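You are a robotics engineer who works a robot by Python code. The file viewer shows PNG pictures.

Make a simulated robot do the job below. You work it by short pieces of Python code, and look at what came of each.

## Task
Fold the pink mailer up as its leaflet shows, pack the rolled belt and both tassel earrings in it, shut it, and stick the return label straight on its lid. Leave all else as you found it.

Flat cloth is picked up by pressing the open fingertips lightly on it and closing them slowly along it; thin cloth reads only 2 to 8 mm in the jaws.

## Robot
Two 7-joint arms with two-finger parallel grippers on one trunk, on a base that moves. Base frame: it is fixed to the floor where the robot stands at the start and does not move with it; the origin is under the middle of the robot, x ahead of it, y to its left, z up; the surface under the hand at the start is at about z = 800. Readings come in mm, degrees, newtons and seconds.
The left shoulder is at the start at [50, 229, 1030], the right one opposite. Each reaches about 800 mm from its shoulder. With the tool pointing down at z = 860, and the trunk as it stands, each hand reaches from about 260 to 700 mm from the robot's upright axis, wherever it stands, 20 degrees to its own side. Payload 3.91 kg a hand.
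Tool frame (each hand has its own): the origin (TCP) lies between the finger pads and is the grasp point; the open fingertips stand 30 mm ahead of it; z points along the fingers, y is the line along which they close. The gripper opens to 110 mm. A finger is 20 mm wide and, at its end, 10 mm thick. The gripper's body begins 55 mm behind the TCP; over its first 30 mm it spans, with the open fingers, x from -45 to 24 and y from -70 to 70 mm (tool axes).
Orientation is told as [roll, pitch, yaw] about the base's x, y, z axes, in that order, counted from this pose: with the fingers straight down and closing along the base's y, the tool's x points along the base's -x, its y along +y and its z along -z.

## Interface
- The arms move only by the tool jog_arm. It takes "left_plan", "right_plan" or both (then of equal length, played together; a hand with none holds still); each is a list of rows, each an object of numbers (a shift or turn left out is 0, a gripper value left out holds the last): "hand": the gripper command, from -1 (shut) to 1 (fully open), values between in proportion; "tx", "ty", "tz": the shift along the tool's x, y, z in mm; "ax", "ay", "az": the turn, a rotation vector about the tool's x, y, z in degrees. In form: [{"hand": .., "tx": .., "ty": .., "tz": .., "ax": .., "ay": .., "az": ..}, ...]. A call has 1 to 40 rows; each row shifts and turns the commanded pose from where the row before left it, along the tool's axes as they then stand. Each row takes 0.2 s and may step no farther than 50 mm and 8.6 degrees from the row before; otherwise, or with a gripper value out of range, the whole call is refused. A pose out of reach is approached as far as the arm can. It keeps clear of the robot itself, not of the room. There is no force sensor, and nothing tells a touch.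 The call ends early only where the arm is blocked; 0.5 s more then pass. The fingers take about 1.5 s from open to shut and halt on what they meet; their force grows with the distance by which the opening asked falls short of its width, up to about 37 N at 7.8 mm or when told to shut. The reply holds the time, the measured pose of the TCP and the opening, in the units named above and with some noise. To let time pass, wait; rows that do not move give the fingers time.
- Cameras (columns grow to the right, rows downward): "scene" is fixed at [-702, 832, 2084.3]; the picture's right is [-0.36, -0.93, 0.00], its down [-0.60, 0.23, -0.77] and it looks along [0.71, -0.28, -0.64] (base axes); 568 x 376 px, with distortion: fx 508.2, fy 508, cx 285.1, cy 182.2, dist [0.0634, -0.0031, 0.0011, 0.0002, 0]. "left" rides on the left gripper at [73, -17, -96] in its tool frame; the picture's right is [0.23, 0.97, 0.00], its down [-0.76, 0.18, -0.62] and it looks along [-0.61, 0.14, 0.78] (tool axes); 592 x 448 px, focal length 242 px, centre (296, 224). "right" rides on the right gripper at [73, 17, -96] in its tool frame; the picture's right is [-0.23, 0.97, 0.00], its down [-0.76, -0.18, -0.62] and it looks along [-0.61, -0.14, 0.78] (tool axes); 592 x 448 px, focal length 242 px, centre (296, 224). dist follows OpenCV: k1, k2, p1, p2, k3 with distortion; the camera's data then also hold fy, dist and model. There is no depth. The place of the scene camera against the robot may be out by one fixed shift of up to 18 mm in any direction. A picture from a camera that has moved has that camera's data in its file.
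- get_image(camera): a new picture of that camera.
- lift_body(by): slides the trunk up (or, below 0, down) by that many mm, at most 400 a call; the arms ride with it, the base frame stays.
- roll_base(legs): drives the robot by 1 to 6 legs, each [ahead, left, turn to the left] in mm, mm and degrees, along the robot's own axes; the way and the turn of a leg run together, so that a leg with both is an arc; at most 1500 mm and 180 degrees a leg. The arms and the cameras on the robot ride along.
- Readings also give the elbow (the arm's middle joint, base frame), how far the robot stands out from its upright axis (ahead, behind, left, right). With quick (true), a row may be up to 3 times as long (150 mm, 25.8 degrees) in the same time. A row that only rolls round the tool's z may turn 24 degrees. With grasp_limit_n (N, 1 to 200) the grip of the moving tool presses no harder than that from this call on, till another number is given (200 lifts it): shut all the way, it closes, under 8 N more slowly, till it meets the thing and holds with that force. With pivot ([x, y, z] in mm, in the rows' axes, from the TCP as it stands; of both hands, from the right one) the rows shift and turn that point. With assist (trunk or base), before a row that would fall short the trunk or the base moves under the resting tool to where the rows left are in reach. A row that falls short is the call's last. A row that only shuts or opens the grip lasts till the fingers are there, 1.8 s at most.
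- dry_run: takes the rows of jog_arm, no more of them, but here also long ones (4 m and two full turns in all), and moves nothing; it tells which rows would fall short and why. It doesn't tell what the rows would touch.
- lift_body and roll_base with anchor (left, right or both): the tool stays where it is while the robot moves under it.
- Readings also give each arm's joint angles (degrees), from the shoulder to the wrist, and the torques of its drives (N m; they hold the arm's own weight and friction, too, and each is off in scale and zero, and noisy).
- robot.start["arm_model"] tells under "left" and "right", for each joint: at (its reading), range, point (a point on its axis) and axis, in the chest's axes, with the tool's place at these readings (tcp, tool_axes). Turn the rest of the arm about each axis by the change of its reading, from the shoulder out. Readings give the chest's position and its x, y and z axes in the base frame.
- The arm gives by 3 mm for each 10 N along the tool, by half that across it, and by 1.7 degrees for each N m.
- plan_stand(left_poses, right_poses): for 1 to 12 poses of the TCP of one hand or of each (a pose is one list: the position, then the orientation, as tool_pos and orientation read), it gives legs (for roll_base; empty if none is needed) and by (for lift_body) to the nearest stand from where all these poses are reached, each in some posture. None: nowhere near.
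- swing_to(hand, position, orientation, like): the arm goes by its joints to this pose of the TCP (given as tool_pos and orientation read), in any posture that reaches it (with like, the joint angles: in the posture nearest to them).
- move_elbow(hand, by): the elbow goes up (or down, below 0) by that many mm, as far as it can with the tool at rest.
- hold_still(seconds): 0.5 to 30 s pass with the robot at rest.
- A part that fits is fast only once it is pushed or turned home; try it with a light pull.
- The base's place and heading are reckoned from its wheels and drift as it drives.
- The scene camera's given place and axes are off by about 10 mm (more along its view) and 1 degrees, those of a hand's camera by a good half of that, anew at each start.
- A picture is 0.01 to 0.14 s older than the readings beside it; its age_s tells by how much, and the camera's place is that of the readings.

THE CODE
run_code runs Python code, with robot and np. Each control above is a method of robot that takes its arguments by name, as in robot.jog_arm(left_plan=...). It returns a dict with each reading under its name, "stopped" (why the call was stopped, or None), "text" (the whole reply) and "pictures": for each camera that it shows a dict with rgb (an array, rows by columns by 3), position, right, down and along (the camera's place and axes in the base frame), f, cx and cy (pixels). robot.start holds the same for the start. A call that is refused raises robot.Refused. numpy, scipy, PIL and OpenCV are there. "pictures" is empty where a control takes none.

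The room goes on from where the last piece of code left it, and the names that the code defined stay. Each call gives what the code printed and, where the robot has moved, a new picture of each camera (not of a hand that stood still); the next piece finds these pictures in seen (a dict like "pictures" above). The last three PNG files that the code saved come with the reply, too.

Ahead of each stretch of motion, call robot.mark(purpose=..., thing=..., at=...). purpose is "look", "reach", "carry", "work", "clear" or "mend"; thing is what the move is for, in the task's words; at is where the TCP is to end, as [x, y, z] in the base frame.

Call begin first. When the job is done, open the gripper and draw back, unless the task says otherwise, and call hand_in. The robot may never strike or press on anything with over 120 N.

Request:
begin()

```text
The code runs in /workdir/runs/start0.
time_s: 0.0
left_tool_pos: [351.8, 454.6, 1101.0]
left_orientation: [0.0, -0.1, 0.0]
left_gripper_width: 110.1
left_joint angles: [-0.6, 120.5, 20.4, 90.3, 122.1, -106.7, 10.9]
left_joint torques: [5.54, 10.87, 5.12, -2.54, -0.01, -0.03, 0.05]
left_elbow: [73.6, 493.0, 1192.7]
right_tool_pos: [459.8, 20.4, 1053.2]
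right_orientation: [-0.1, 0.0, 0.0]
right_gripper_width: 109.9
right_joint angles: [105.4, 3.6, -70.6, 69.2, -81.9, 114.1, -110.0]
right_joint torques: [15.11, 1.5, 4.78, -0.49, 0.01, -0.07, -0.01]
right_elbow: [348.0, -231.7, 1119.8]
trunk travel left (down, up): [-250.0, 253.0]
robot x, y, heading: [2.0, 2.5, -0.0]
stands out: [505.0, 295.0, 558.0, 299.0]
chest position: [0.0, -1.1, 1030.3]
chest axes: [[1.0, 0.0, 0.0], [0.0, 1.0, 0.0], [0.0, 0.0, 1.0]]
at 0 s; pictures: scene, right, left
```

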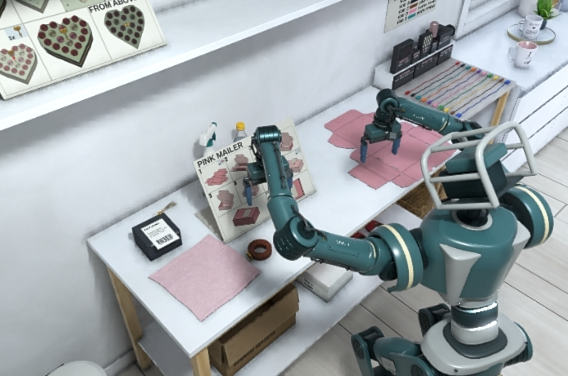

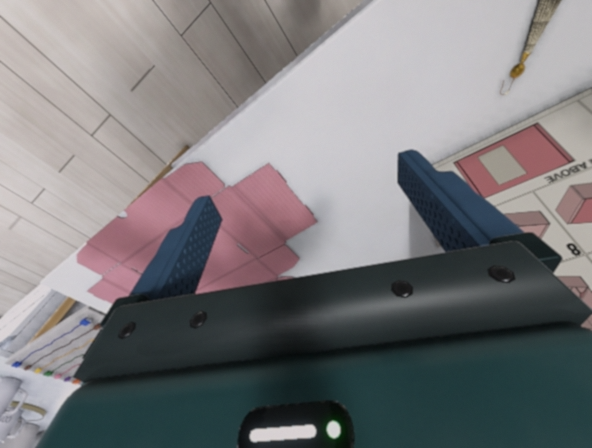

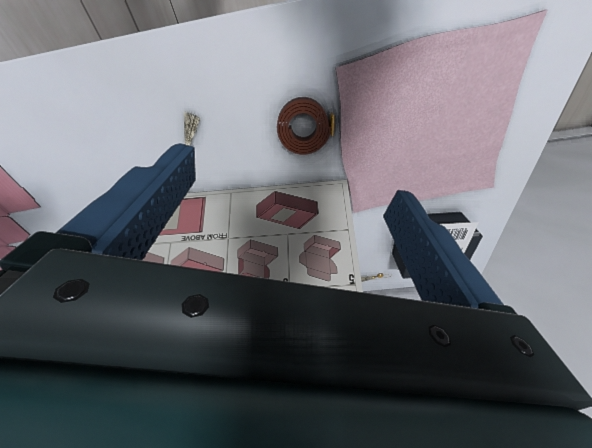

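```python
from PIL import Image
import cv2, json
print(robot.start.keys())
for k,v in robot.start.items():
    if k not in('pictures','text'): print(k, v)
P=robot.start['pictures']
for k,v in P.items():
    print(k,{a:b for a,b in v.items() if a!='rgb'})
def save(im,name,s=1,box=None):
    im=Image.fromarray(im) if isinstance(im,np.ndarray) else im
    if box: im=im.crop(box)
    im=im.resize((int(im.width*s),int(im.height*s)),Image.LANCZOS); im.save(name)
save(P['scene']['rgb'],'a.png',5,(170,100,340,260))
save(P['scene']['rgb'],'b.png',5,(300,70,500,220))
save(P['scene']['rgb'],'c.png',4.5,(70,170,300,340))
```

```text
dict_keys(['stopped', 'text', 'time_s', 'left_tool_pos', 'left_orientation', 'left_gripper_width', 'left_joint angles', 'left_joint torques', 'left_elbow', 'right_tool_pos', 'right_orientation', 'right_gripper_width', 'right_joint angles', 'right_joint torques', 'right_elbow', 'trunk travel left (down, up)', 'robot x, y, heading', 'stands out', 'chest position', 'chest axes', 'pictures', 'arm_model'])
stopped None
time_s 0.0
left_tool_pos [351.8, 454.6, 1101.0]
left_orientation [0.0, -0.1, 0.0]
left_gripper_width 110.1
left_joint angles [-0.6, 120.5, 20.4, 90.3, 122.1, -106.7, 10.9]
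left_joint torques [5.54, 10.87, 5.12, -2.54, -0.01, -0.03, 0.05]
left_elbow [73.6, 493.0, 1192.7]
right_tool_pos [459.8, 20.4, 1053.2]
right_orientation [-0.1, 0.0, 0.0]
right_gripper_width 109.9
right_joint angles [105.4, 3.6, -70.6, 69.2, -81.9, 114.1, -110.0]
right_joint torques [15.11, 1.5, 4.78, -0.49, 0.01, -0.07, -0.01]
right_elbow [348.0, -231.7, 1119.8]
trunk travel left (down, up) [-250.0, 253.0]
robot x, y, heading [2.0, 2.5, -0.0]
stands out [505.0, 295.0, 558.0, 299.0]
chest position [0.0, -1.1, 1030.3]
chest axes [[1.0, 0.0, 0.0], [0.0, 1.0, 0.0], [0.0, 0.0, 1.0]]
arm_model {'left': {'at': [-0.64, 120.55, 20.41, 90.27, 122.15, -106.71, 10.93], 'range': [[-66.0, 170.0], [-23.0, 147.0], [-147.0, 147.0], [2.0, 144.0], [-164.0, 164.0], [-115.0, 115.0], [-172.0, 172.0]], 'point': [[50.0, 164.6, 0.0], [50.0, 229.0, 0.0], [50.5, 309.1, 47.3], [70.6, 492.4, 163.4], [161.0, 492.2, 201.2], [352.9, 455.2, 259.8], [352.9, 455.2, 204.8]], 'axis': [[0.0, -1.0, 0.0], [0.9999, 0.0, -0.0111], [-0.0056, -0.8612, -0.5083], [0.3398, 0.4764, -0.8109], [-0.9404, 0.1813, -0.2876], [-0.1893, -0.9819, 0.0], [0.0, 0.0, 1.0]], 'slides': [False, False, False, False, False, False, False], 'tcp': [352.9, 455.2, 69.8], 'tool_axes': [[-1.0, -0.0003, 0.0], [-0.0003, 1.0, 0.0], [0.0, 0.0, -1.0]]}, 'right': {'at': [105.4, 3.59, -70.63, 69.21, -81.89, 114.06, -110.02], 'range': [[-66.0, 170.0], [-23.0, 147.0], [-147.0, 147.0], [2.0, 144.0], [-164.0, 164.0], [-115.0, 115.0], [-172.0, 172.0]], 'point': [[50.0, -164.6, 0.0], [50.0, -229.0, 0.0], [139.5, -234.8, 24.6], [347.7, -229.6, 88.9], [395.9, -155.1, 130.6], [459.6, 19.9, 213.8], [459.6, 20.0, 158.8]], 'axis': [[0.0, -1.0, 0.0], [0.2656, 0.0, -0.9641], [0.9622, -0.0626, 0.265], [-0.2706, -0.331, 0.904], [0.3125, 0.858, 0.4077], [-0.9396,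 0.3422, 0.0001], [-0.0001, 0.0, -1.0]], 'slides': [False, False, False, False, False, False, False], 'tcp': [459.6, 20.0, 23.8], 'tool_axes': [[-1.0, -0.0001, 0.0001], [-0.0001, 1.0, 0.0], [-0.0001, 0.0, -1.0]]}}
scene {'position': array([-702. ,  832. , 2084.3]), 'right': array([-0.3602, -0.9329,  0.    ]), 'down': array([-0.6002,  0.2318, -0.7656]), 'along': array([ 0.7142, -0.2758, -0.6434]), 'f': 508.2, 'cx': 285.1, 'cy': 182.2, 'fy': 508.0, 'dist': array([ 0.0634, -0.0031,  0.0011,  0.0002,  0.    ]), 'model': 'radial', 'age_s': 0.08}
right {'position': array([ 386.4,   35.6, 1150. ]), 'right': array([0.2251, 0.9744, 0.0013]), 'down': array([ 0.7615, -0.1767,  0.6236]), 'along': array([ 0.6078, -0.1394, -0.7817]), 'f': 242.2, 'cx': 296.0, 'cy': 224.0, 'age_s': 0.039}
left {'position': array([ 279.1,  438.8, 1194.3]), 'right': array([-2.270e-01,  9.739e-01,  1.000e-04]), 'down': array([0.7619, 0.1776, 0.6228]), 'along': array([ 0.6065,  0.1414, -0.7823]), 'f': 242.2, 'cx': 296.0, 'cy': 224.0, 'age_s': 0.02}
at 0 s; pictures: a.png, b.png, c.png
```

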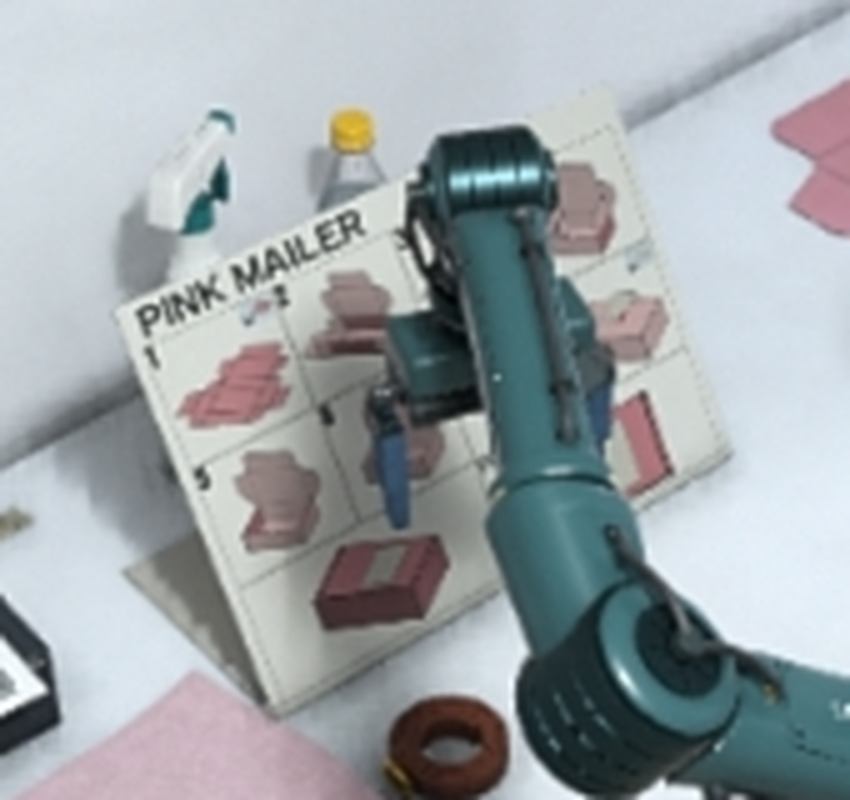

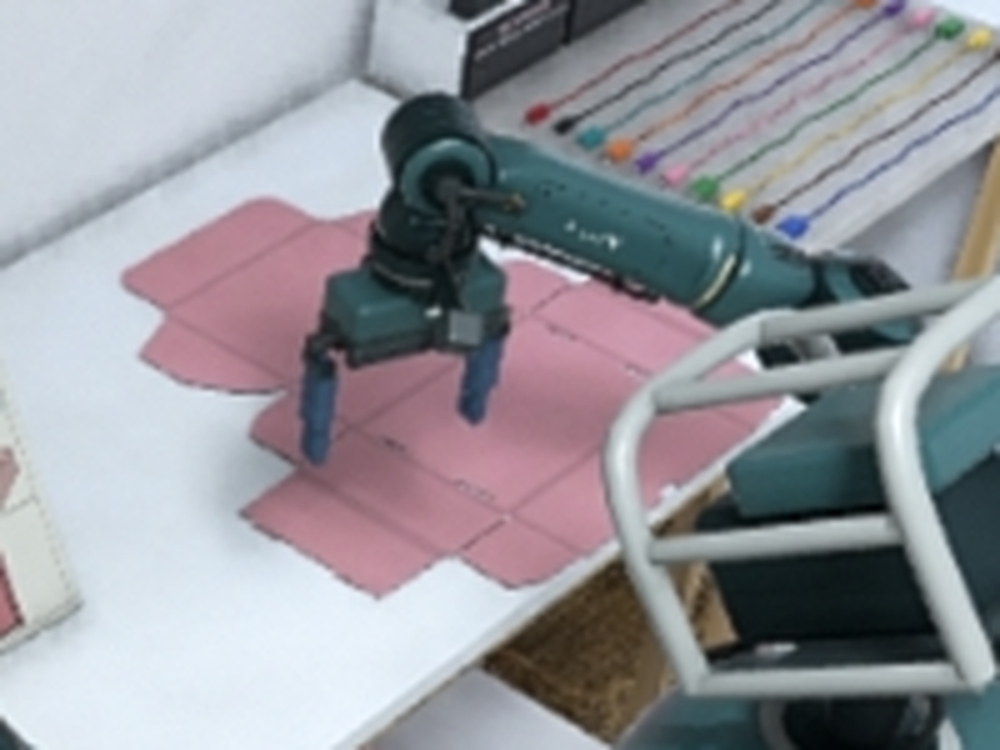

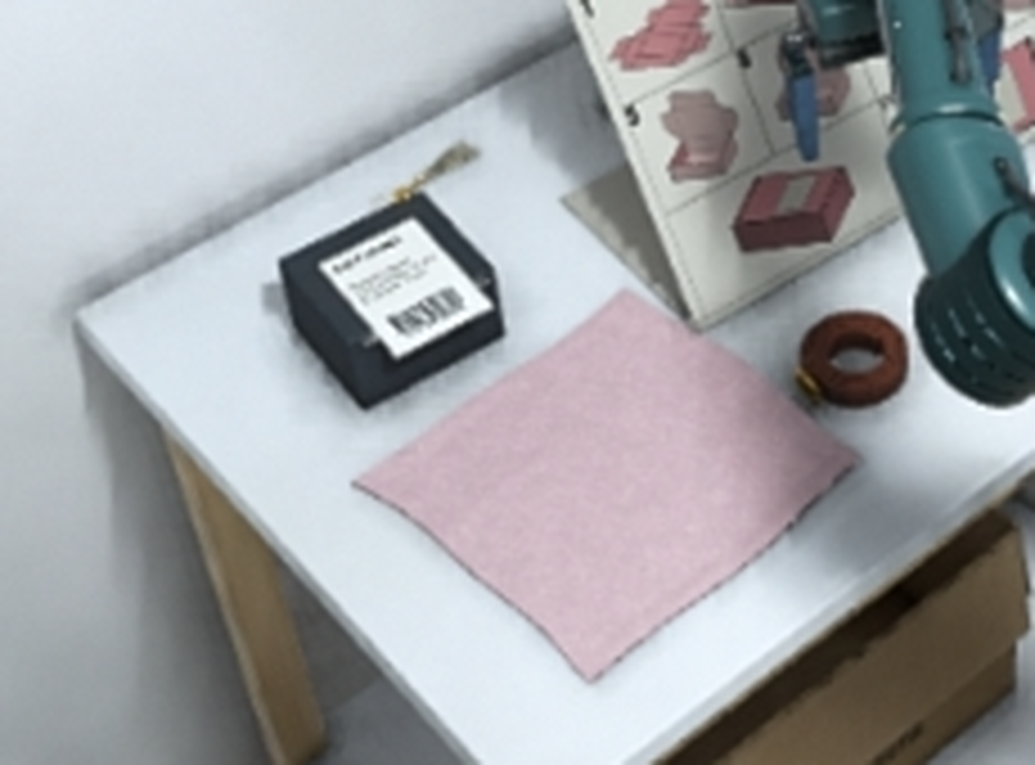

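```python
from scipy.spatial.transform import Rotation as Rot
def proj(c,X):
    X=np.asarray(X,float); d=X-c['position']
    z=d@c['along']; x=(d@c['right'])/z; y=(d@c['down'])/z
    if 'dist' in c and c['dist'] is not None:
        k1,k2,p1,p2,k3=c['dist']; r2=x*x+y*y; k=1+k1*r2+k2*r2**2+k3*r2**3
        x,y=x*k+2*p1*x*y+p2*(r2+2*x*x), y*k+p1*(r2+2*y*y)+2*p2*x*y
    u=c['f']*x+c['cx']; v=c.get('fy',c['f'])*y+c['cy']
    u=np.where(z>1,u,-1e4); 
    return np.stack([u,v],-1)
def ray(c,uv):
    x=(uv[0]-c['cx'])/c['f']; y=(uv[1]-c['cy'])/c.get('fy',c['f'])
    if 'dist' in c and c['dist'] is not None:
        K=np.array([[c['f'],0,c['cx']],[0,c.get('fy',c['f']),c['cy']],[0,0,1]])
        x,y=cv2.undistortPoints(np.array([[uv]],float),K,np.array(c['dist'],float))[0,0]
    d=c['along']+x*c['right']+y*c['down']; return d/np.linalg.norm(d)
def hit(c,uv,z=800):
    d=ray(c,uv); return c['position']+d*(z-c['position'][2])/d[2]
def tri(obs):
    A=np.zeros((3,3)); b=np.zeros(3)
    for c,uv in obs:
        d=ray(c,uv); M=np.eye(3)-np.outer(d,d); A+=M; b+=M@c['position']
    X=np.linalg.solve(A,b)
    return X,[np.round(proj(c,X)-uv,1) for c,uv in obs]
def warp(c,O,U,V,w,h,s):
    # image col along U, row along V
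    a,b=np.meshgrid(np.arange(int(w*s))/s,np.arange(int(h*s))/s)
    X=np.asarray(O,float)+a[...,None]*np.asarray(U,float)+b[...,None]*np.asarray(V,float)
    uv=proj(c,X).astype(np.float32)
    return cv2.remap(c['rgb'],uv[...,0],uv[...,1],cv2.INTER_CUBIC)
def top(c,x0,x1,y0,y1,z=800,s=1.5,grid=50,name=None):
    im=warp(c,[x1,y1,z],[0,-1,0],[-1,0,0],y1-y0,x1-x0,s).copy()
    if grid:
        ov=im.copy()
        for x in range(int(np.ceil(x0/grid)*grid),int(x1)+1,grid):
            r=int(round((x1-x)*s)); cv2.line(ov,(0,r),(im.shape[1],r),(0,160,255),1)
        for y in range(int(np.ceil(y0/grid)*grid),int(y1)+1,grid):
            r=int(round((y1-y)*s)); cv2.line(ov,(r,0),(r,im.shape[0]),(0,160,255),1)
        im=cv2.addWeighted(im,0.7,ov,0.3,0)
        for x in range(int(np.ceil(x0/grid)*grid),int(x1)+1,grid):
            cv2.putText(im,str(x),(2,int((x1-x)*s)-2),0,0.4,(0,0,255),1)
        for y in range(int(np.ceil(y0/grid)*grid),int(y1)+1,grid):
            cv2.putText(im,str(y),(int((y1-y)*s)+2,12),0,0.4,(0,0,255),1)
    if name: Image.fromarray(im).save(name)
    return im
top(P['scene'],150,900,-500,1000,800,0.95,100,'a.png')
top(P['right'],150,900,-500,500,800,1.2,100,'b.png')
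top(P['left'],150,900,0,1000,800,1.2,100,'c.png');
```

```text
at 0 s; pictures: a.png, b.png, c.png
```

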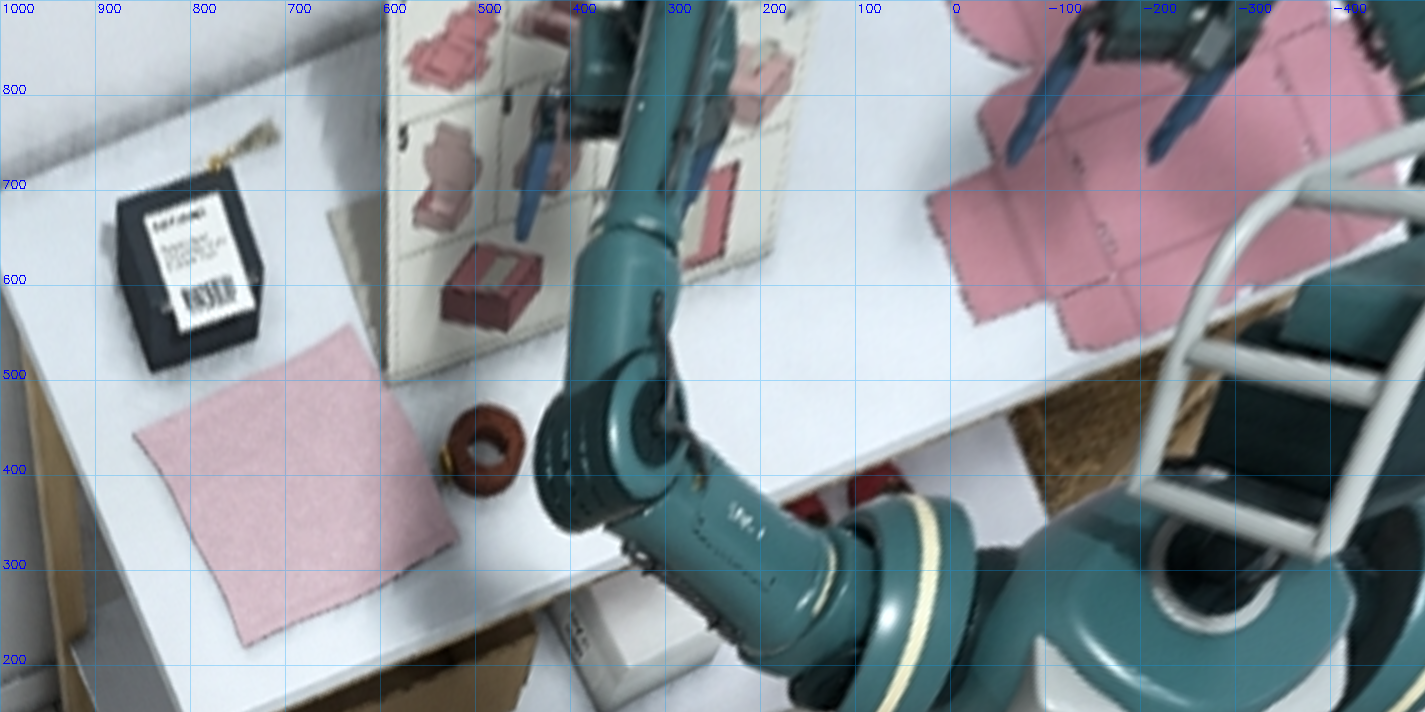

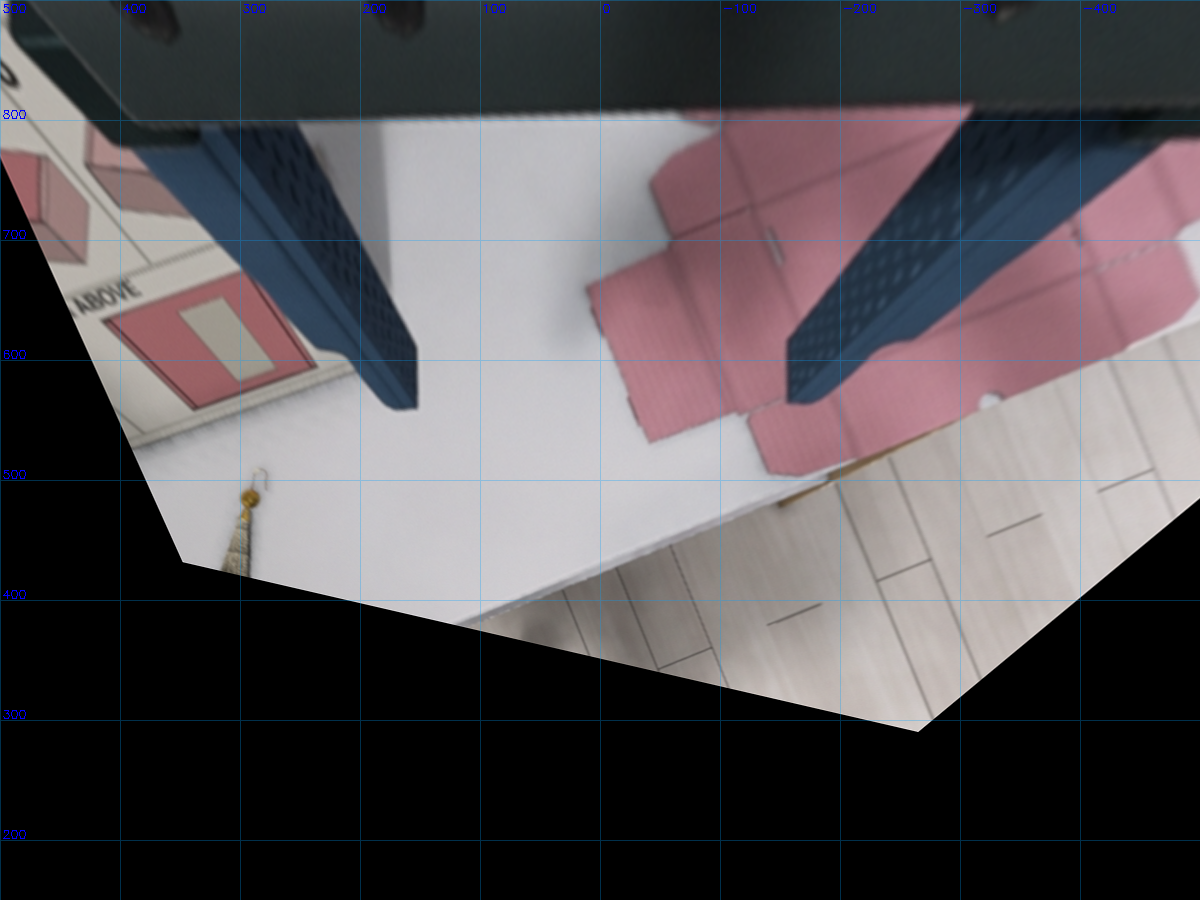

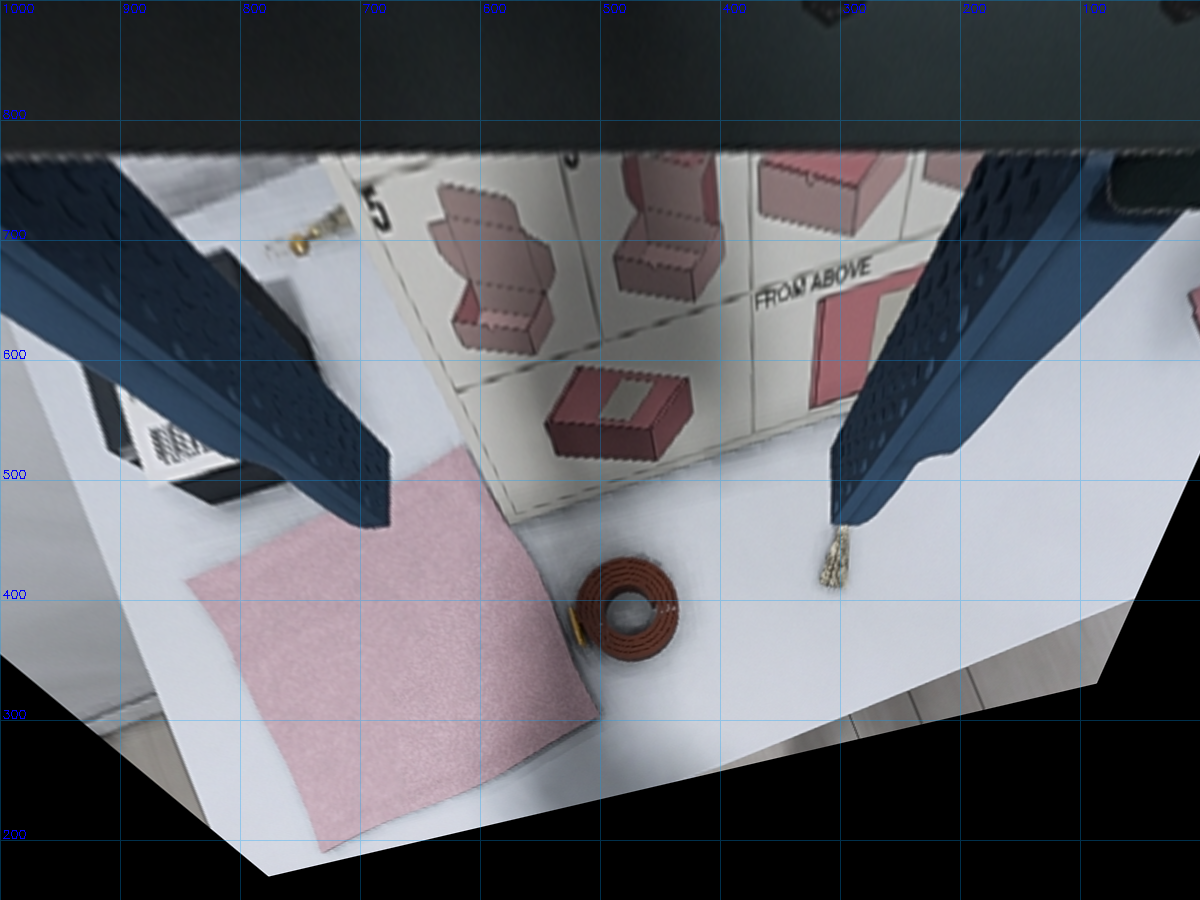

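```python
save(P['right']['rgb'],'a.png',4.5,(60,130,340,320))
save(P['left']['rgb'],'b.png',4,(130,80,500,310))
def topf(c,O,ang,u0,u1,v0,v1,z=800,s=1.5,grid=50,name=None):
    a=np.radians(ang); U=np.array([np.cos(a),np.sin(a),0]); V=np.array([-np.sin(a),np.cos(a),0])
    O=np.array([O[0],O[1],z])
    im=warp(c,O+U*u1+V*v1,-V,-U,v1-v0,u1-u0,s).copy()
    if grid:
        ov=im.copy()
        us=range(int(np.ceil(u0/grid)*grid),int(u1)+1,grid); vs=range(int(np.ceil(v0/grid)*grid),int(v1)+1,grid)
        for x in us:
            r=int(round((u1-x)*s)); cv2.line(ov,(0,r),(im.shape[1],r),(0,160,255),1)
        for y in vs:
            r=int(round((v1-y)*s)); cv2.line(ov,(r,0),(r,im.shape[0]),(0,160,255),1)
        im=cv2.addWeighted(im,0.7,ov,0.3,0)
        for x in us: cv2.putText(im,str(x),(2,int((u1-x)*s)-2),0,0.4,(0,0,255),1)
        for y in vs: cv2.putText(im,str(y),(int((v1-y)*s)+2,12),0,0.4,(0,0,255),1)
    if name: Image.fromarray(im).save(name)
    return im
# average several scene pictures for less grain
def avg(cam,n=8):
    L=[robot.get_image(camera=cam)['pictures'][cam] for i in range(n)]
    c=dict(L[-1]); c['rgb']=np.mean([l['rgb'].astype(float) for l in L],0).round().astype(np.uint8)
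    for k in('position','right','down','along'): c[k]=np.mean([l[k] for l in L],0)
    return c
S0=avg('scene')
topf(S0,(0,0),21.5,330,1030,-850,-150,800,1.6,50,'c.png');
```

```text
at 0 s; pictures: a.png, b.png, c.png
```

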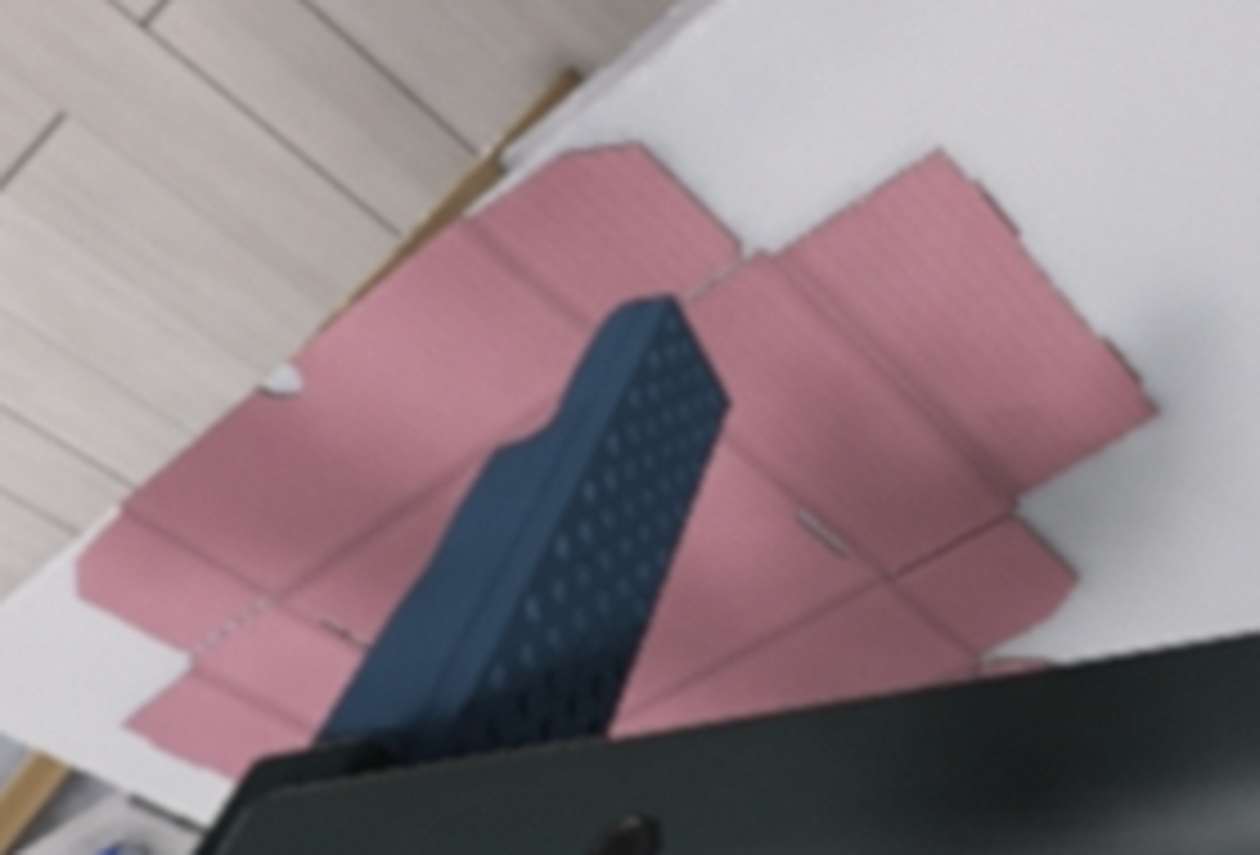

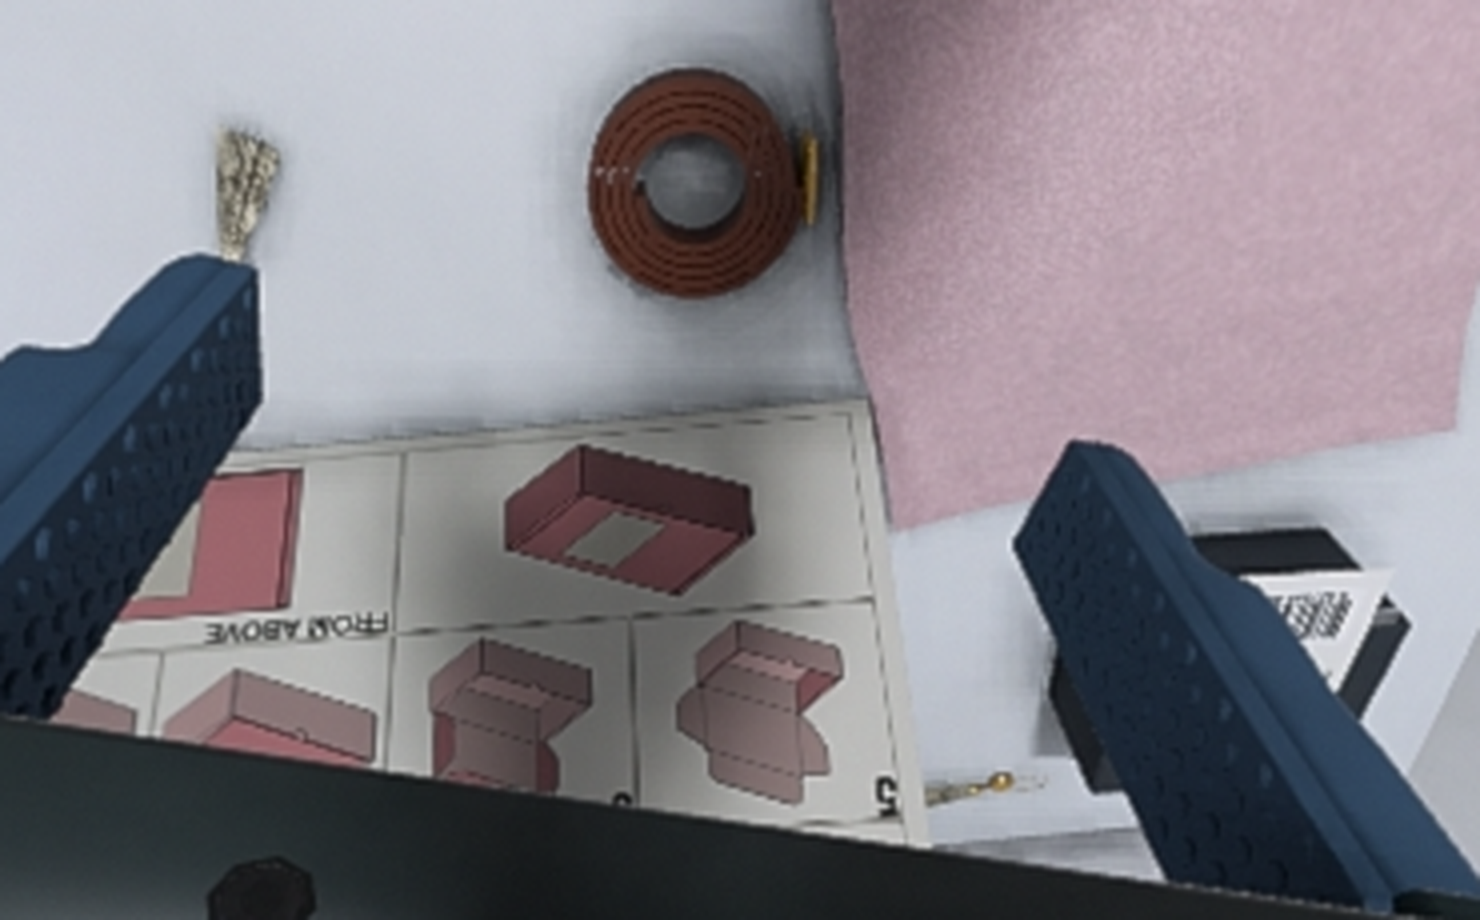

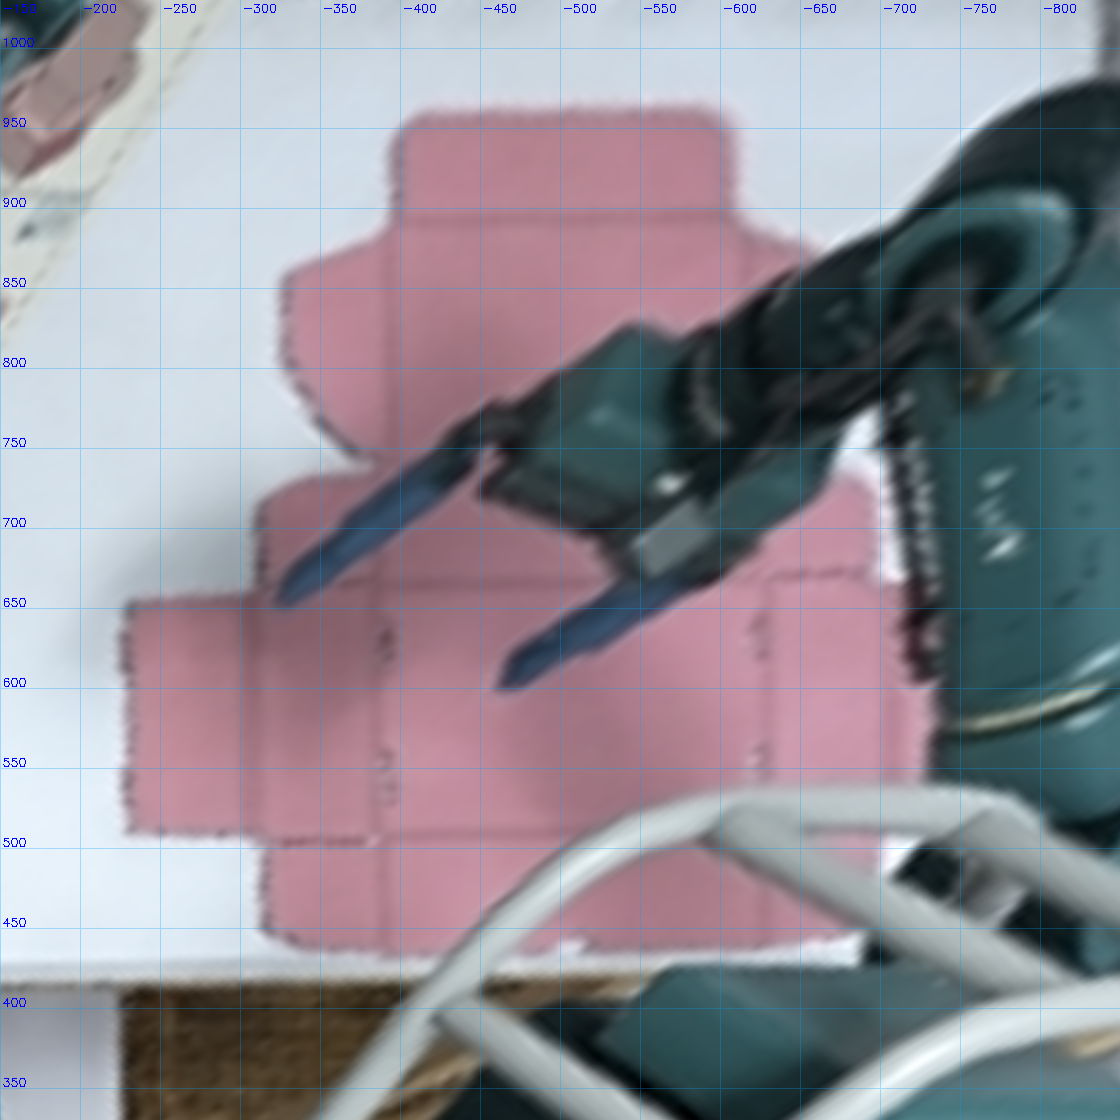

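```python
from scipy.optimize import least_squares
from scipy.spatial.transform import Slerp
px=np.array([(193.5,162.5),(225,243.5),(316.5,191),(291,117.5)])
def leaf(p):
    x,y,a,l,w,h=p; a=np.radians(a); l=np.radians(l)
    U=np.array([np.cos(a),np.sin(a),0]); V=np.array([-np.sin(a),np.cos(a),0]); up=U*np.sin(l)+np.array([0,0,np.cos(l)])
    O=np.array([x,y,802.])
    return np.array([O+up*h,O,O-V*w,O-V*w+up*h])
r=least_squares(lambda p:(proj(S0,leaf(p))-px).ravel(),[490,590,20,25,400,330]); print(r.x,r.fun.round(1)); print(leaf(r.x).round())
LEAF=leaf(r.x)
R0=np.diag([-1.,1,-1])
def ori2R(o): return Rot.from_euler('xyz',o,degrees=True).as_matrix()@R0
def R2ori(R): return Rot.from_matrix(R@R0.T).as_euler('xyz',degrees=True)
last=robot.start
CMD={h:[np.array(last[h+'_tool_pos'],float),ori2R(last[h+'_orientation'])] for h in('left','right')}
def meas(h,r=None):
    r=r or last
    return np.array(r[h+'_tool_pos'],float),ori2R(r[h+'_orientation'])
def rows_from(p0,Ra,poses):
    rows=[];p=p0;R=Ra
    for q in poses:
        p1,R1=q[0],q[1]
        t=R.T@(p1-p); a=np.degrees(Rot.from_matrix(R.T@R1).as_rotvec())
        row=dict(tx=t[0],ty=t[1],tz=t[2],ax=a[0],ay=a[1],az=a[2])
        row={k:float(v) for k,v in row.items()}
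        if len(q)>2 and q[2] is not None: row['hand']=float(q[2])
        rows.append(row); p,R=p1,R1
    return rows
def w2h(w): return None if w is None else float(np.clip(w/55.-1,-1,1))
def interp(pa,Ra,pb,Rb,t):
    rv=Rot.from_matrix(Ra.T@Rb).as_rotvec()
    return pa+(pb-pa)*t, Ra@Rot.from_rotvec(rv*t).as_matrix()
def nsteps(pa,Ra,pb,Rb,step,astep):
    return int(max(1,np.ceil(np.linalg.norm(pb-pa)/step-1e-6),np.ceil(np.degrees(Rot.from_matrix(Ra.T@Rb).magnitude())/astep-1e-6)))
def dense(h,wps,step=40,astep=8,start=None):
    # wps: (pos,R,width or None[,step])
    p,R=start or CMD[h]; out=[]
    for w in wps:
        pb=np.array(w[0],float) if w[0] is not None else p; Rb=w[1] if w[1] is not None else R
        g=w2h(w[2]) if len(w)>2 else None
        st=w[3] if len(w)>3 else step
        n=nsteps(p,R,pb,Rb,st,astep)
        for i in range(1,n+1): out.append((*interp(p,R,pb,Rb,i/n),g))
        p,R=pb,Rb
    return out
print(robot.dry_run.__doc__)
print(robot.jog_arm.__doc__)
```

```text
[491.75477861 590.25999489  18.86234429  29.98689977 422.62976533
 300.37692644] [-0.4  0.2  0.4 -0.2 -0.3  0.2  0.3 -0.1]
[[ 634.  639. 1062.]
 [ 492.  590.  802.]
 [ 628.  190.  802.]
 [ 770.  239. 1062.]]
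None
None
at 0 s; pictures: none, as the robot has not moved
```

```python
CAMT={}
for h in('left','right'):
    p,R=meas(h,robot.start); c=P[h]
    CAMT[h]=dict(position=R.T@(c['position']-p),right=R.T@c['right'],down=R.T@c['down'],along=R.T@c['along'])
    print(h,{k:v.round(3) for k,v in CAMT[h].items()})
def vcam(h,p,R):
    t=CAMT[h]; return dict(position=np.array(p)+R@t['position'],right=R@t['right'],down=R@t['down'],along=R@t['along'],f=242.2,cx=296,cy=224)
LE=LEAF-np.array([25,15,0])
ims=[]
for pos,o in [([440,360,1090],[0,-35,19]),([440,360,1090],[0,-50,19]),([430,370,1120],[0,-42,15]),([470,380,1110],[0,-30,15])]:
    c=vcam('left',pos,ori2R(o)); im=P['left']['rgb'].copy()
    for a in np.linspace(0,1,5):
        A=proj(c,[LE[0]+(LE[3]-LE[0])*a,LE[1]+(LE[2]-LE[1])*a]).astype(int); cv2.line(im,tuple(map(int,A[0])),tuple(map(int,A[1])),(255,0,0),2)
    for a in [0,0.09,0.39,0.69,1]:
        A=proj(c,[LE[0]+(LE[1]-LE[0])*a,LE[3]+(LE[2]-LE[3])*a]).astype(int); cv2.line(im,tuple(map(int,A[0])),tuple(map(int,A[1])),(255,0,0),2)
    ims.append(im)
Image.fromarray(np.vstack([np.hstack(ims[:2]),np.hstack(ims[2:])])).save('a.png')
```

```text
left {'position': array([ 72.537, -15.8  , -93.427]), 'right': array([ 0.227,  0.974, -0.   ]), 'down': array([-0.763,  0.178, -0.621]), 'along': array([-0.605,  0.141,  0.783])}
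right {'position': array([ 73.4  ,  15.031, -96.826]), 'right': array([-0.225,  0.974, -0.003]), 'down': array([-0.762, -0.178, -0.623]), 'along': array([-0.608, -0.138,  0.782])}
at 0 s; pictures: a.png
```

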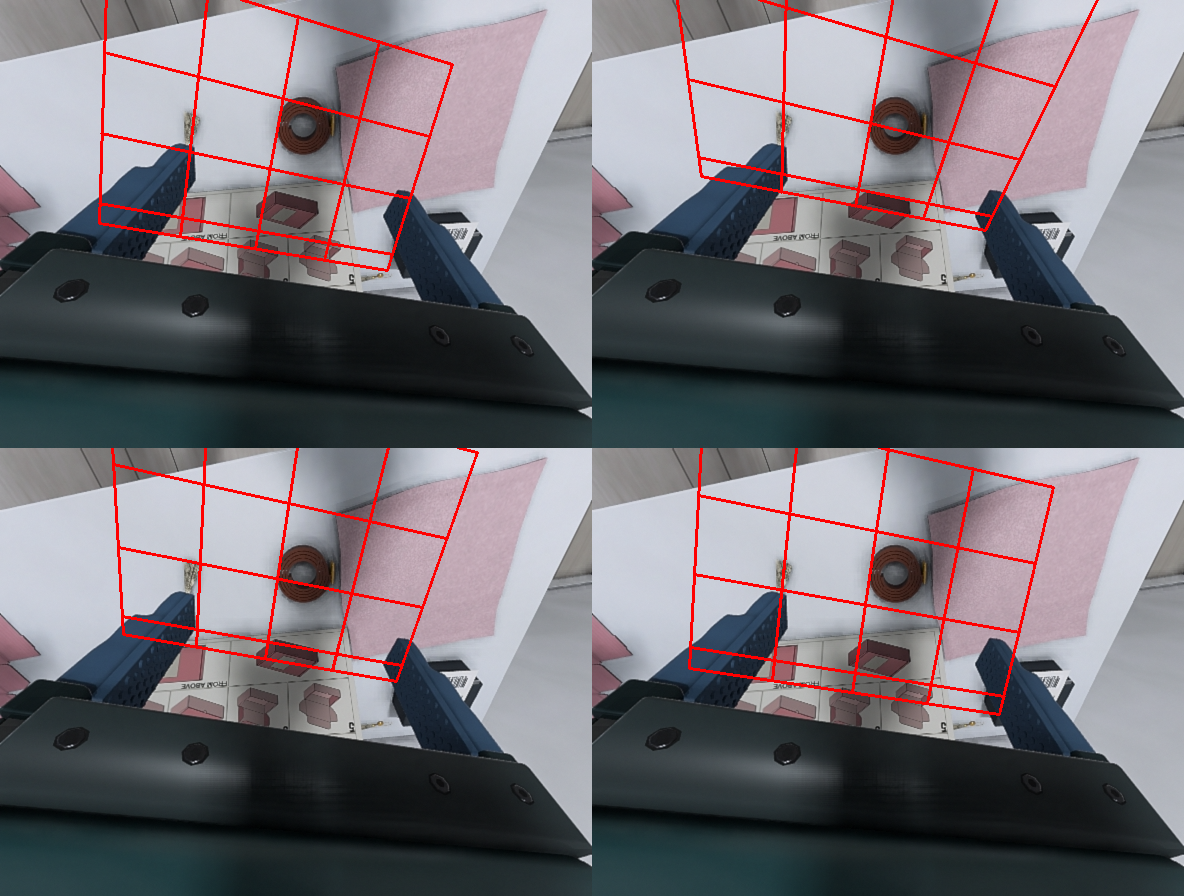

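```python
for h,sg in(('left',-1),('right',1)): CAMT[h]['position']=np.array([73.,17*sg,-96])
GRIP={'left':1.0,'right':1.0}
def status(r):
    for h in('left','right'):
        p,R=meas(h,r); e=p-CMD[h][0]; ea=np.degrees(Rot.from_matrix(R@CMD[h][1].T).as_rotvec())
        print(h,'pos',p,'ori',r[h+'_orientation'],'w',r[h+'_gripper_width'],'| err',e.round(1),ea.round(1),'q',np.round(r[h+'_joint angles']).astype(int).tolist())
    print('t',r['time_s'],'stopped',r['stopped'],'chest',r['chest position'])
def play(L=None,Rr=None,dry=False,quiet=False,**kw):
    global last
    D={'left':L,'right':Rr}; D={h:list(v) for h,v in D.items() if v}
    n=max(len(v) for v in D.values())
    for h,v in D.items():
        while len(v)<n: v.append((v[-1][0],v[-1][1],None))
    if dry:
        out=[]
        for h,v in D.items():
            k=max(1,int(np.ceil(n/40))); vv=v[k-1::k]
            if n%k: vv=vv+[v[-1]]
            r=robot.dry_run(**{h+'_plan':rows_from(*CMD[h],vv[-40:])}); print(h,r['text']); out.append(r)
        return out
    for i in range(0,n,40):
        args={h+'_plan':rows_from(*CMD[h],v[i:i+40]) for h,v in D.items()}
        r=robot.jog_arm(**args,**kw); last=r
        for h,v in D.items():
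            q=v[i:i+40][-1]; CMD[h]=[np.array(q[0]),q[1]]
        if r['stopped']:
            print('STOPPED',r['text']); 
            for h in D: CMD[h]=list(meas(h,r))
            break
    if not quiet: status(r)
    return r
for h in('left','right'):
    m=robot.start['arm_model'][h]; CMD[h]=[np.array(m['tcp'])+np.array([0,0,1030.]),R0.copy()]
L=dense('left',[([430,345,1090],ori2R([0,-50,16]),None)],step=30,astep=7.5)
play(L,dry=True)
```

```text
left every row is in reach
at 0 s; pictures: scene
```

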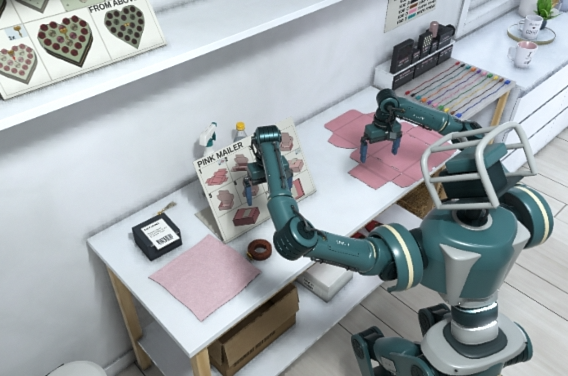

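```python
robot.mark(purpose='look',thing='leaflet of the pink mailer',at=[430,345,1090])
r=play(L)
C1=avg('left',10); S1=avg('scene',8)
Vd=(LE[3]-LE[0])/np.linalg.norm(LE[3]-LE[0]); Dd=(LE[1]-LE[0])/np.linalg.norm(LE[1]-LE[0])
im=warp(C1,LE[0]-Vd*20-Dd*20,Vd,Dd,460,340,3.2); Image.fromarray(im).save('a.png')
im=warp(S1,LEAF[0]-Vd*20-Dd*20,Vd,Dd,460,340,2.2); Image.fromarray(im).save('b.png')
```

```text
left pos [ 431.1  346.2 1090.1] ori [0.1, -49.8, 16.0] w 110.1 | err [1.1 1.2 0.1] [0.  0.2 0.1] q [5, 121, 21, 126, 85, -66, 67]
right pos [ 459.8   20.4 1053.2] ori [-0.1, 0.0, 0.0] w 109.9 | err [ 0.2  0.4 -0.6] [-0.1  0.   0. ] q [105, 4, -71, 69, -82, 114, -110]
t 1.9 stopped None chest [0.0, -1.1, 1030.3]
at 2 s; pictures: scene, left, a.png, b.png
```

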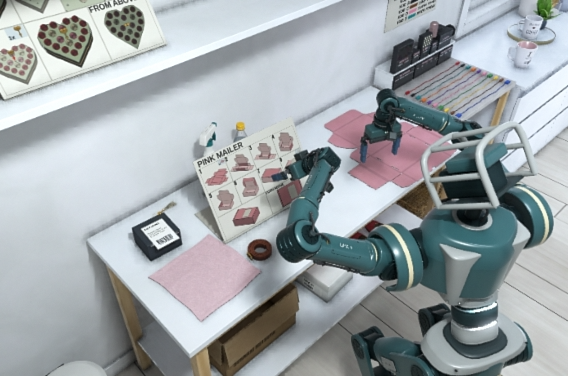

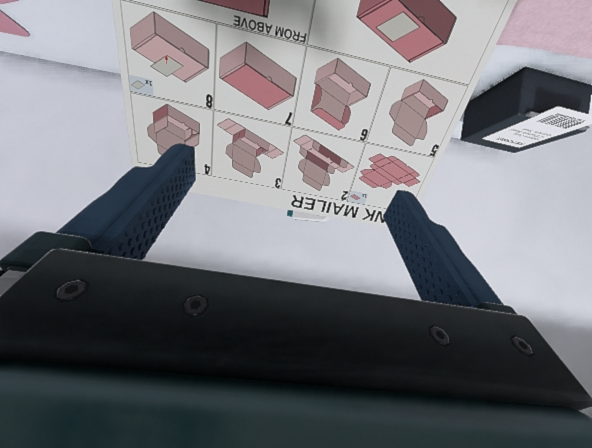

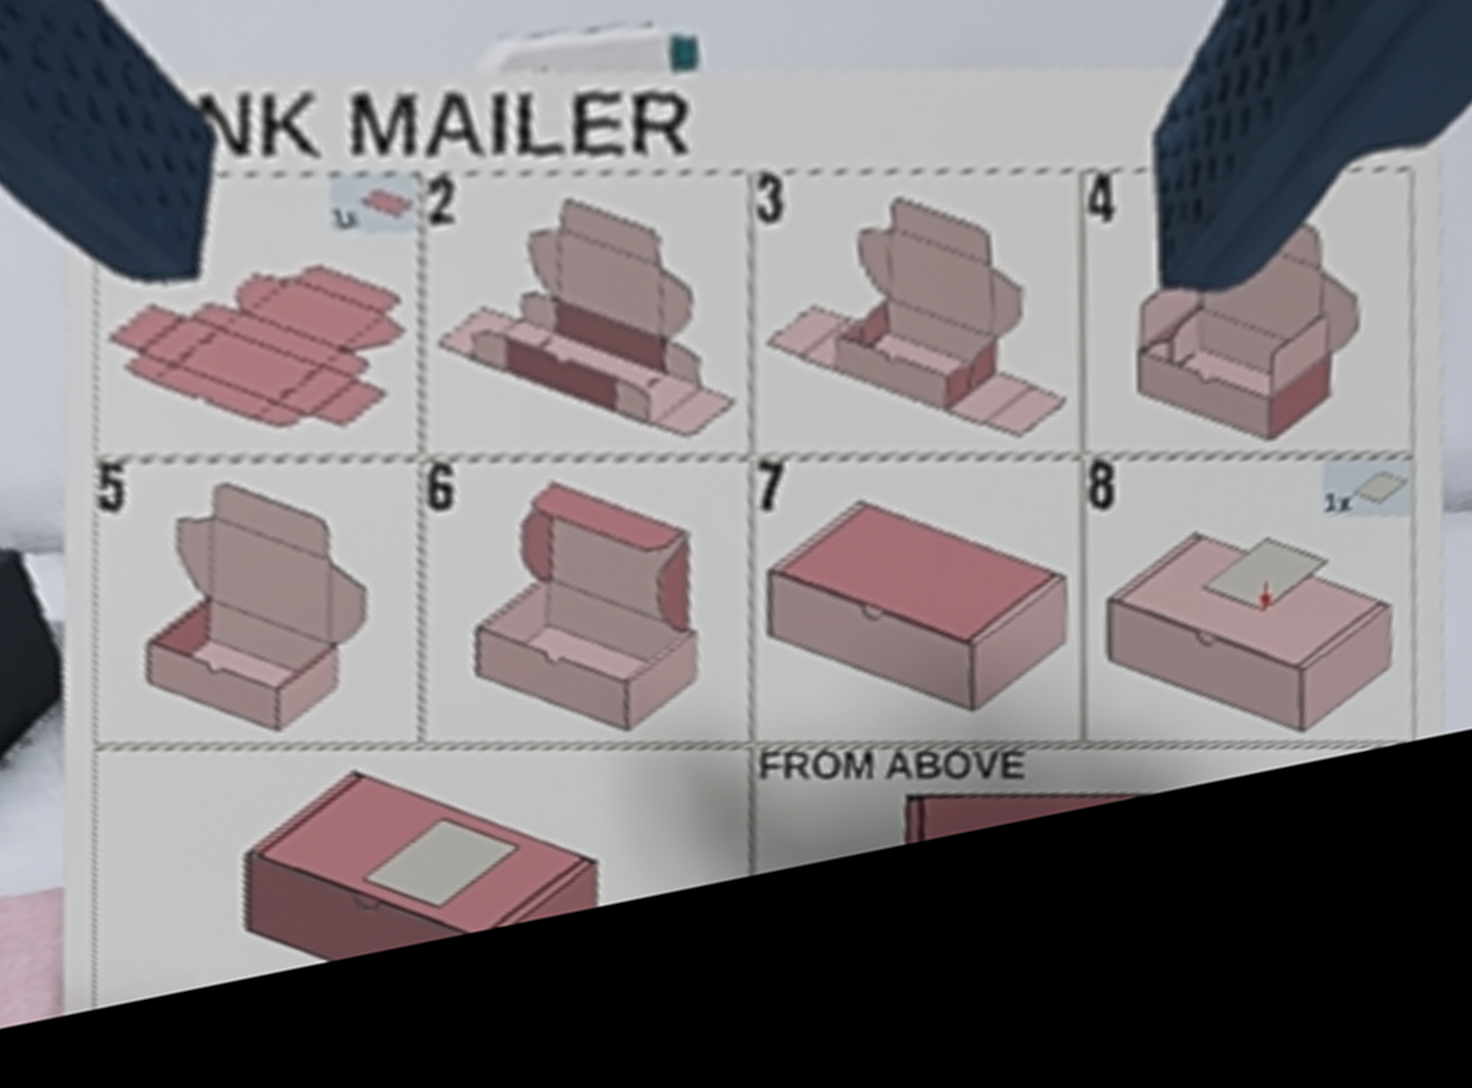

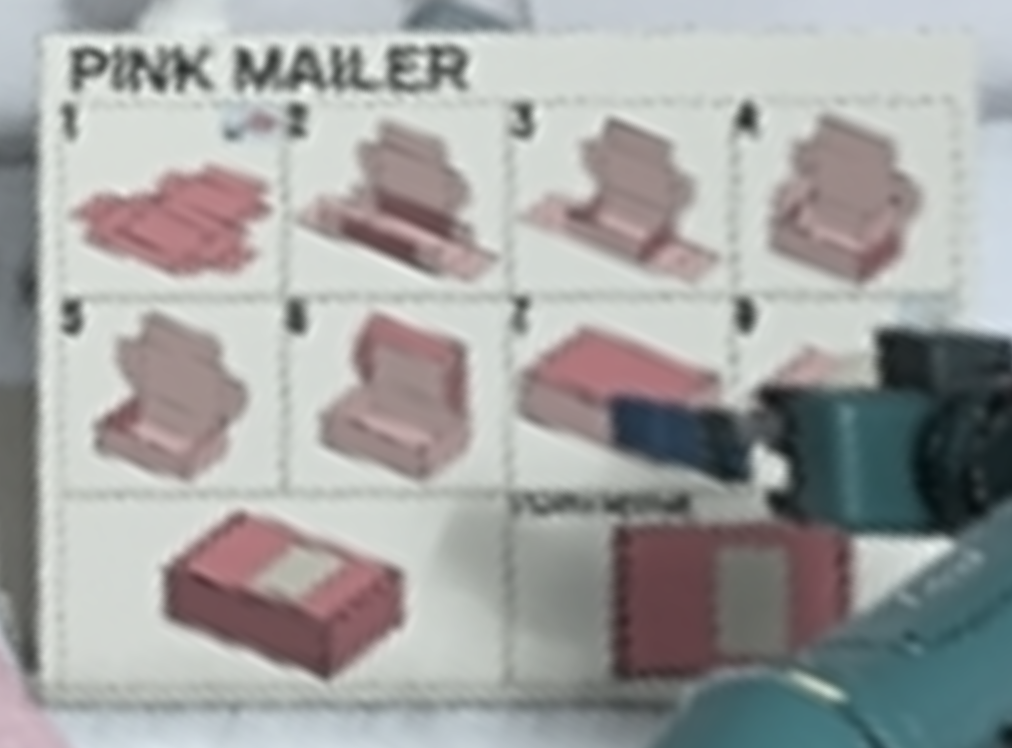

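```python
def base_pose(r=None):
    r=r or last; return np.array(r['robot x, y, heading'],float)
def leg_to(x,y,hd):
    b=base_pose(); a=np.radians(b[2]); d=np.array([x-b[0],y-b[1]]); d=np.array([[np.cos(a),np.sin(a)],[-np.sin(a),np.cos(a)]])@d
    th=np.radians(hd-b[2])
    V=np.eye(2) if abs(th)<1e-4 else np.array([[np.sin(th),-(1-np.cos(th))],[1-np.cos(th),np.sin(th)]])/th
    t=np.linalg.solve(V,d); return [float(t[0]),float(t[1]),float(hd-b[2])]
def resync(r,hands=('left','right')):
    global last
    last=r
    for h in hands: CMD[h]=list(meas(h,r))
leg=leg_to(236,-455,21.8); print(leg)
robot.mark(purpose='reach',thing='pink mailer',at=[655,-265,1053])
r=robot.roll_base(legs=[leg]); resync(r); print(r['text'])
```

```text
[144.13501437959025, -496.4837868776003, 21.8]
time_s: 6.8
left_tool_pos: [500.6, 15.5, 1090.4]
left_orientation: [0.1, -49.6, 38.0]
left_gripper_width: 110.1
left_joint angles: [4.7, 121.1, 21.4, 126.0, 85.6, -66.0, 66.7]
left_joint torques: [5.08, 8.03, 4.78, -3.92, -0.75, 0.32, 0.0]
left_elbow: [98.5, 9.1, 1197.6]
right_tool_pos: [649.7, -276.1, 1053.8]
right_orientation: [-0.1, 0.0, 22.0]
right_gripper_width: 109.9
right_joint angles: [105.4, 3.6, -70.6, 69.2, -81.9, 114.1, -110.0]
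right_joint torques: [15.14, 1.45, 4.71, -0.55, 0.01, -0.04, -0.03]
right_elbow: [639.2, -547.5, 1119.8]
trunk travel left (down, up): [-250.0, 253.0]
robot x, y, heading: [230.4, -464.9, 22.2]
stands out: [505.0, 295.0, 565.0, 298.0]
chest position: [231.0, -465.2, 1030.4]
chest axes: [[0.9272, 0.3746, 0.0], [-0.3746, 0.9272, -0.0003], [-0.0001, 0.0002, 1.0]]
at 7 s; pictures: scene, right, left
```

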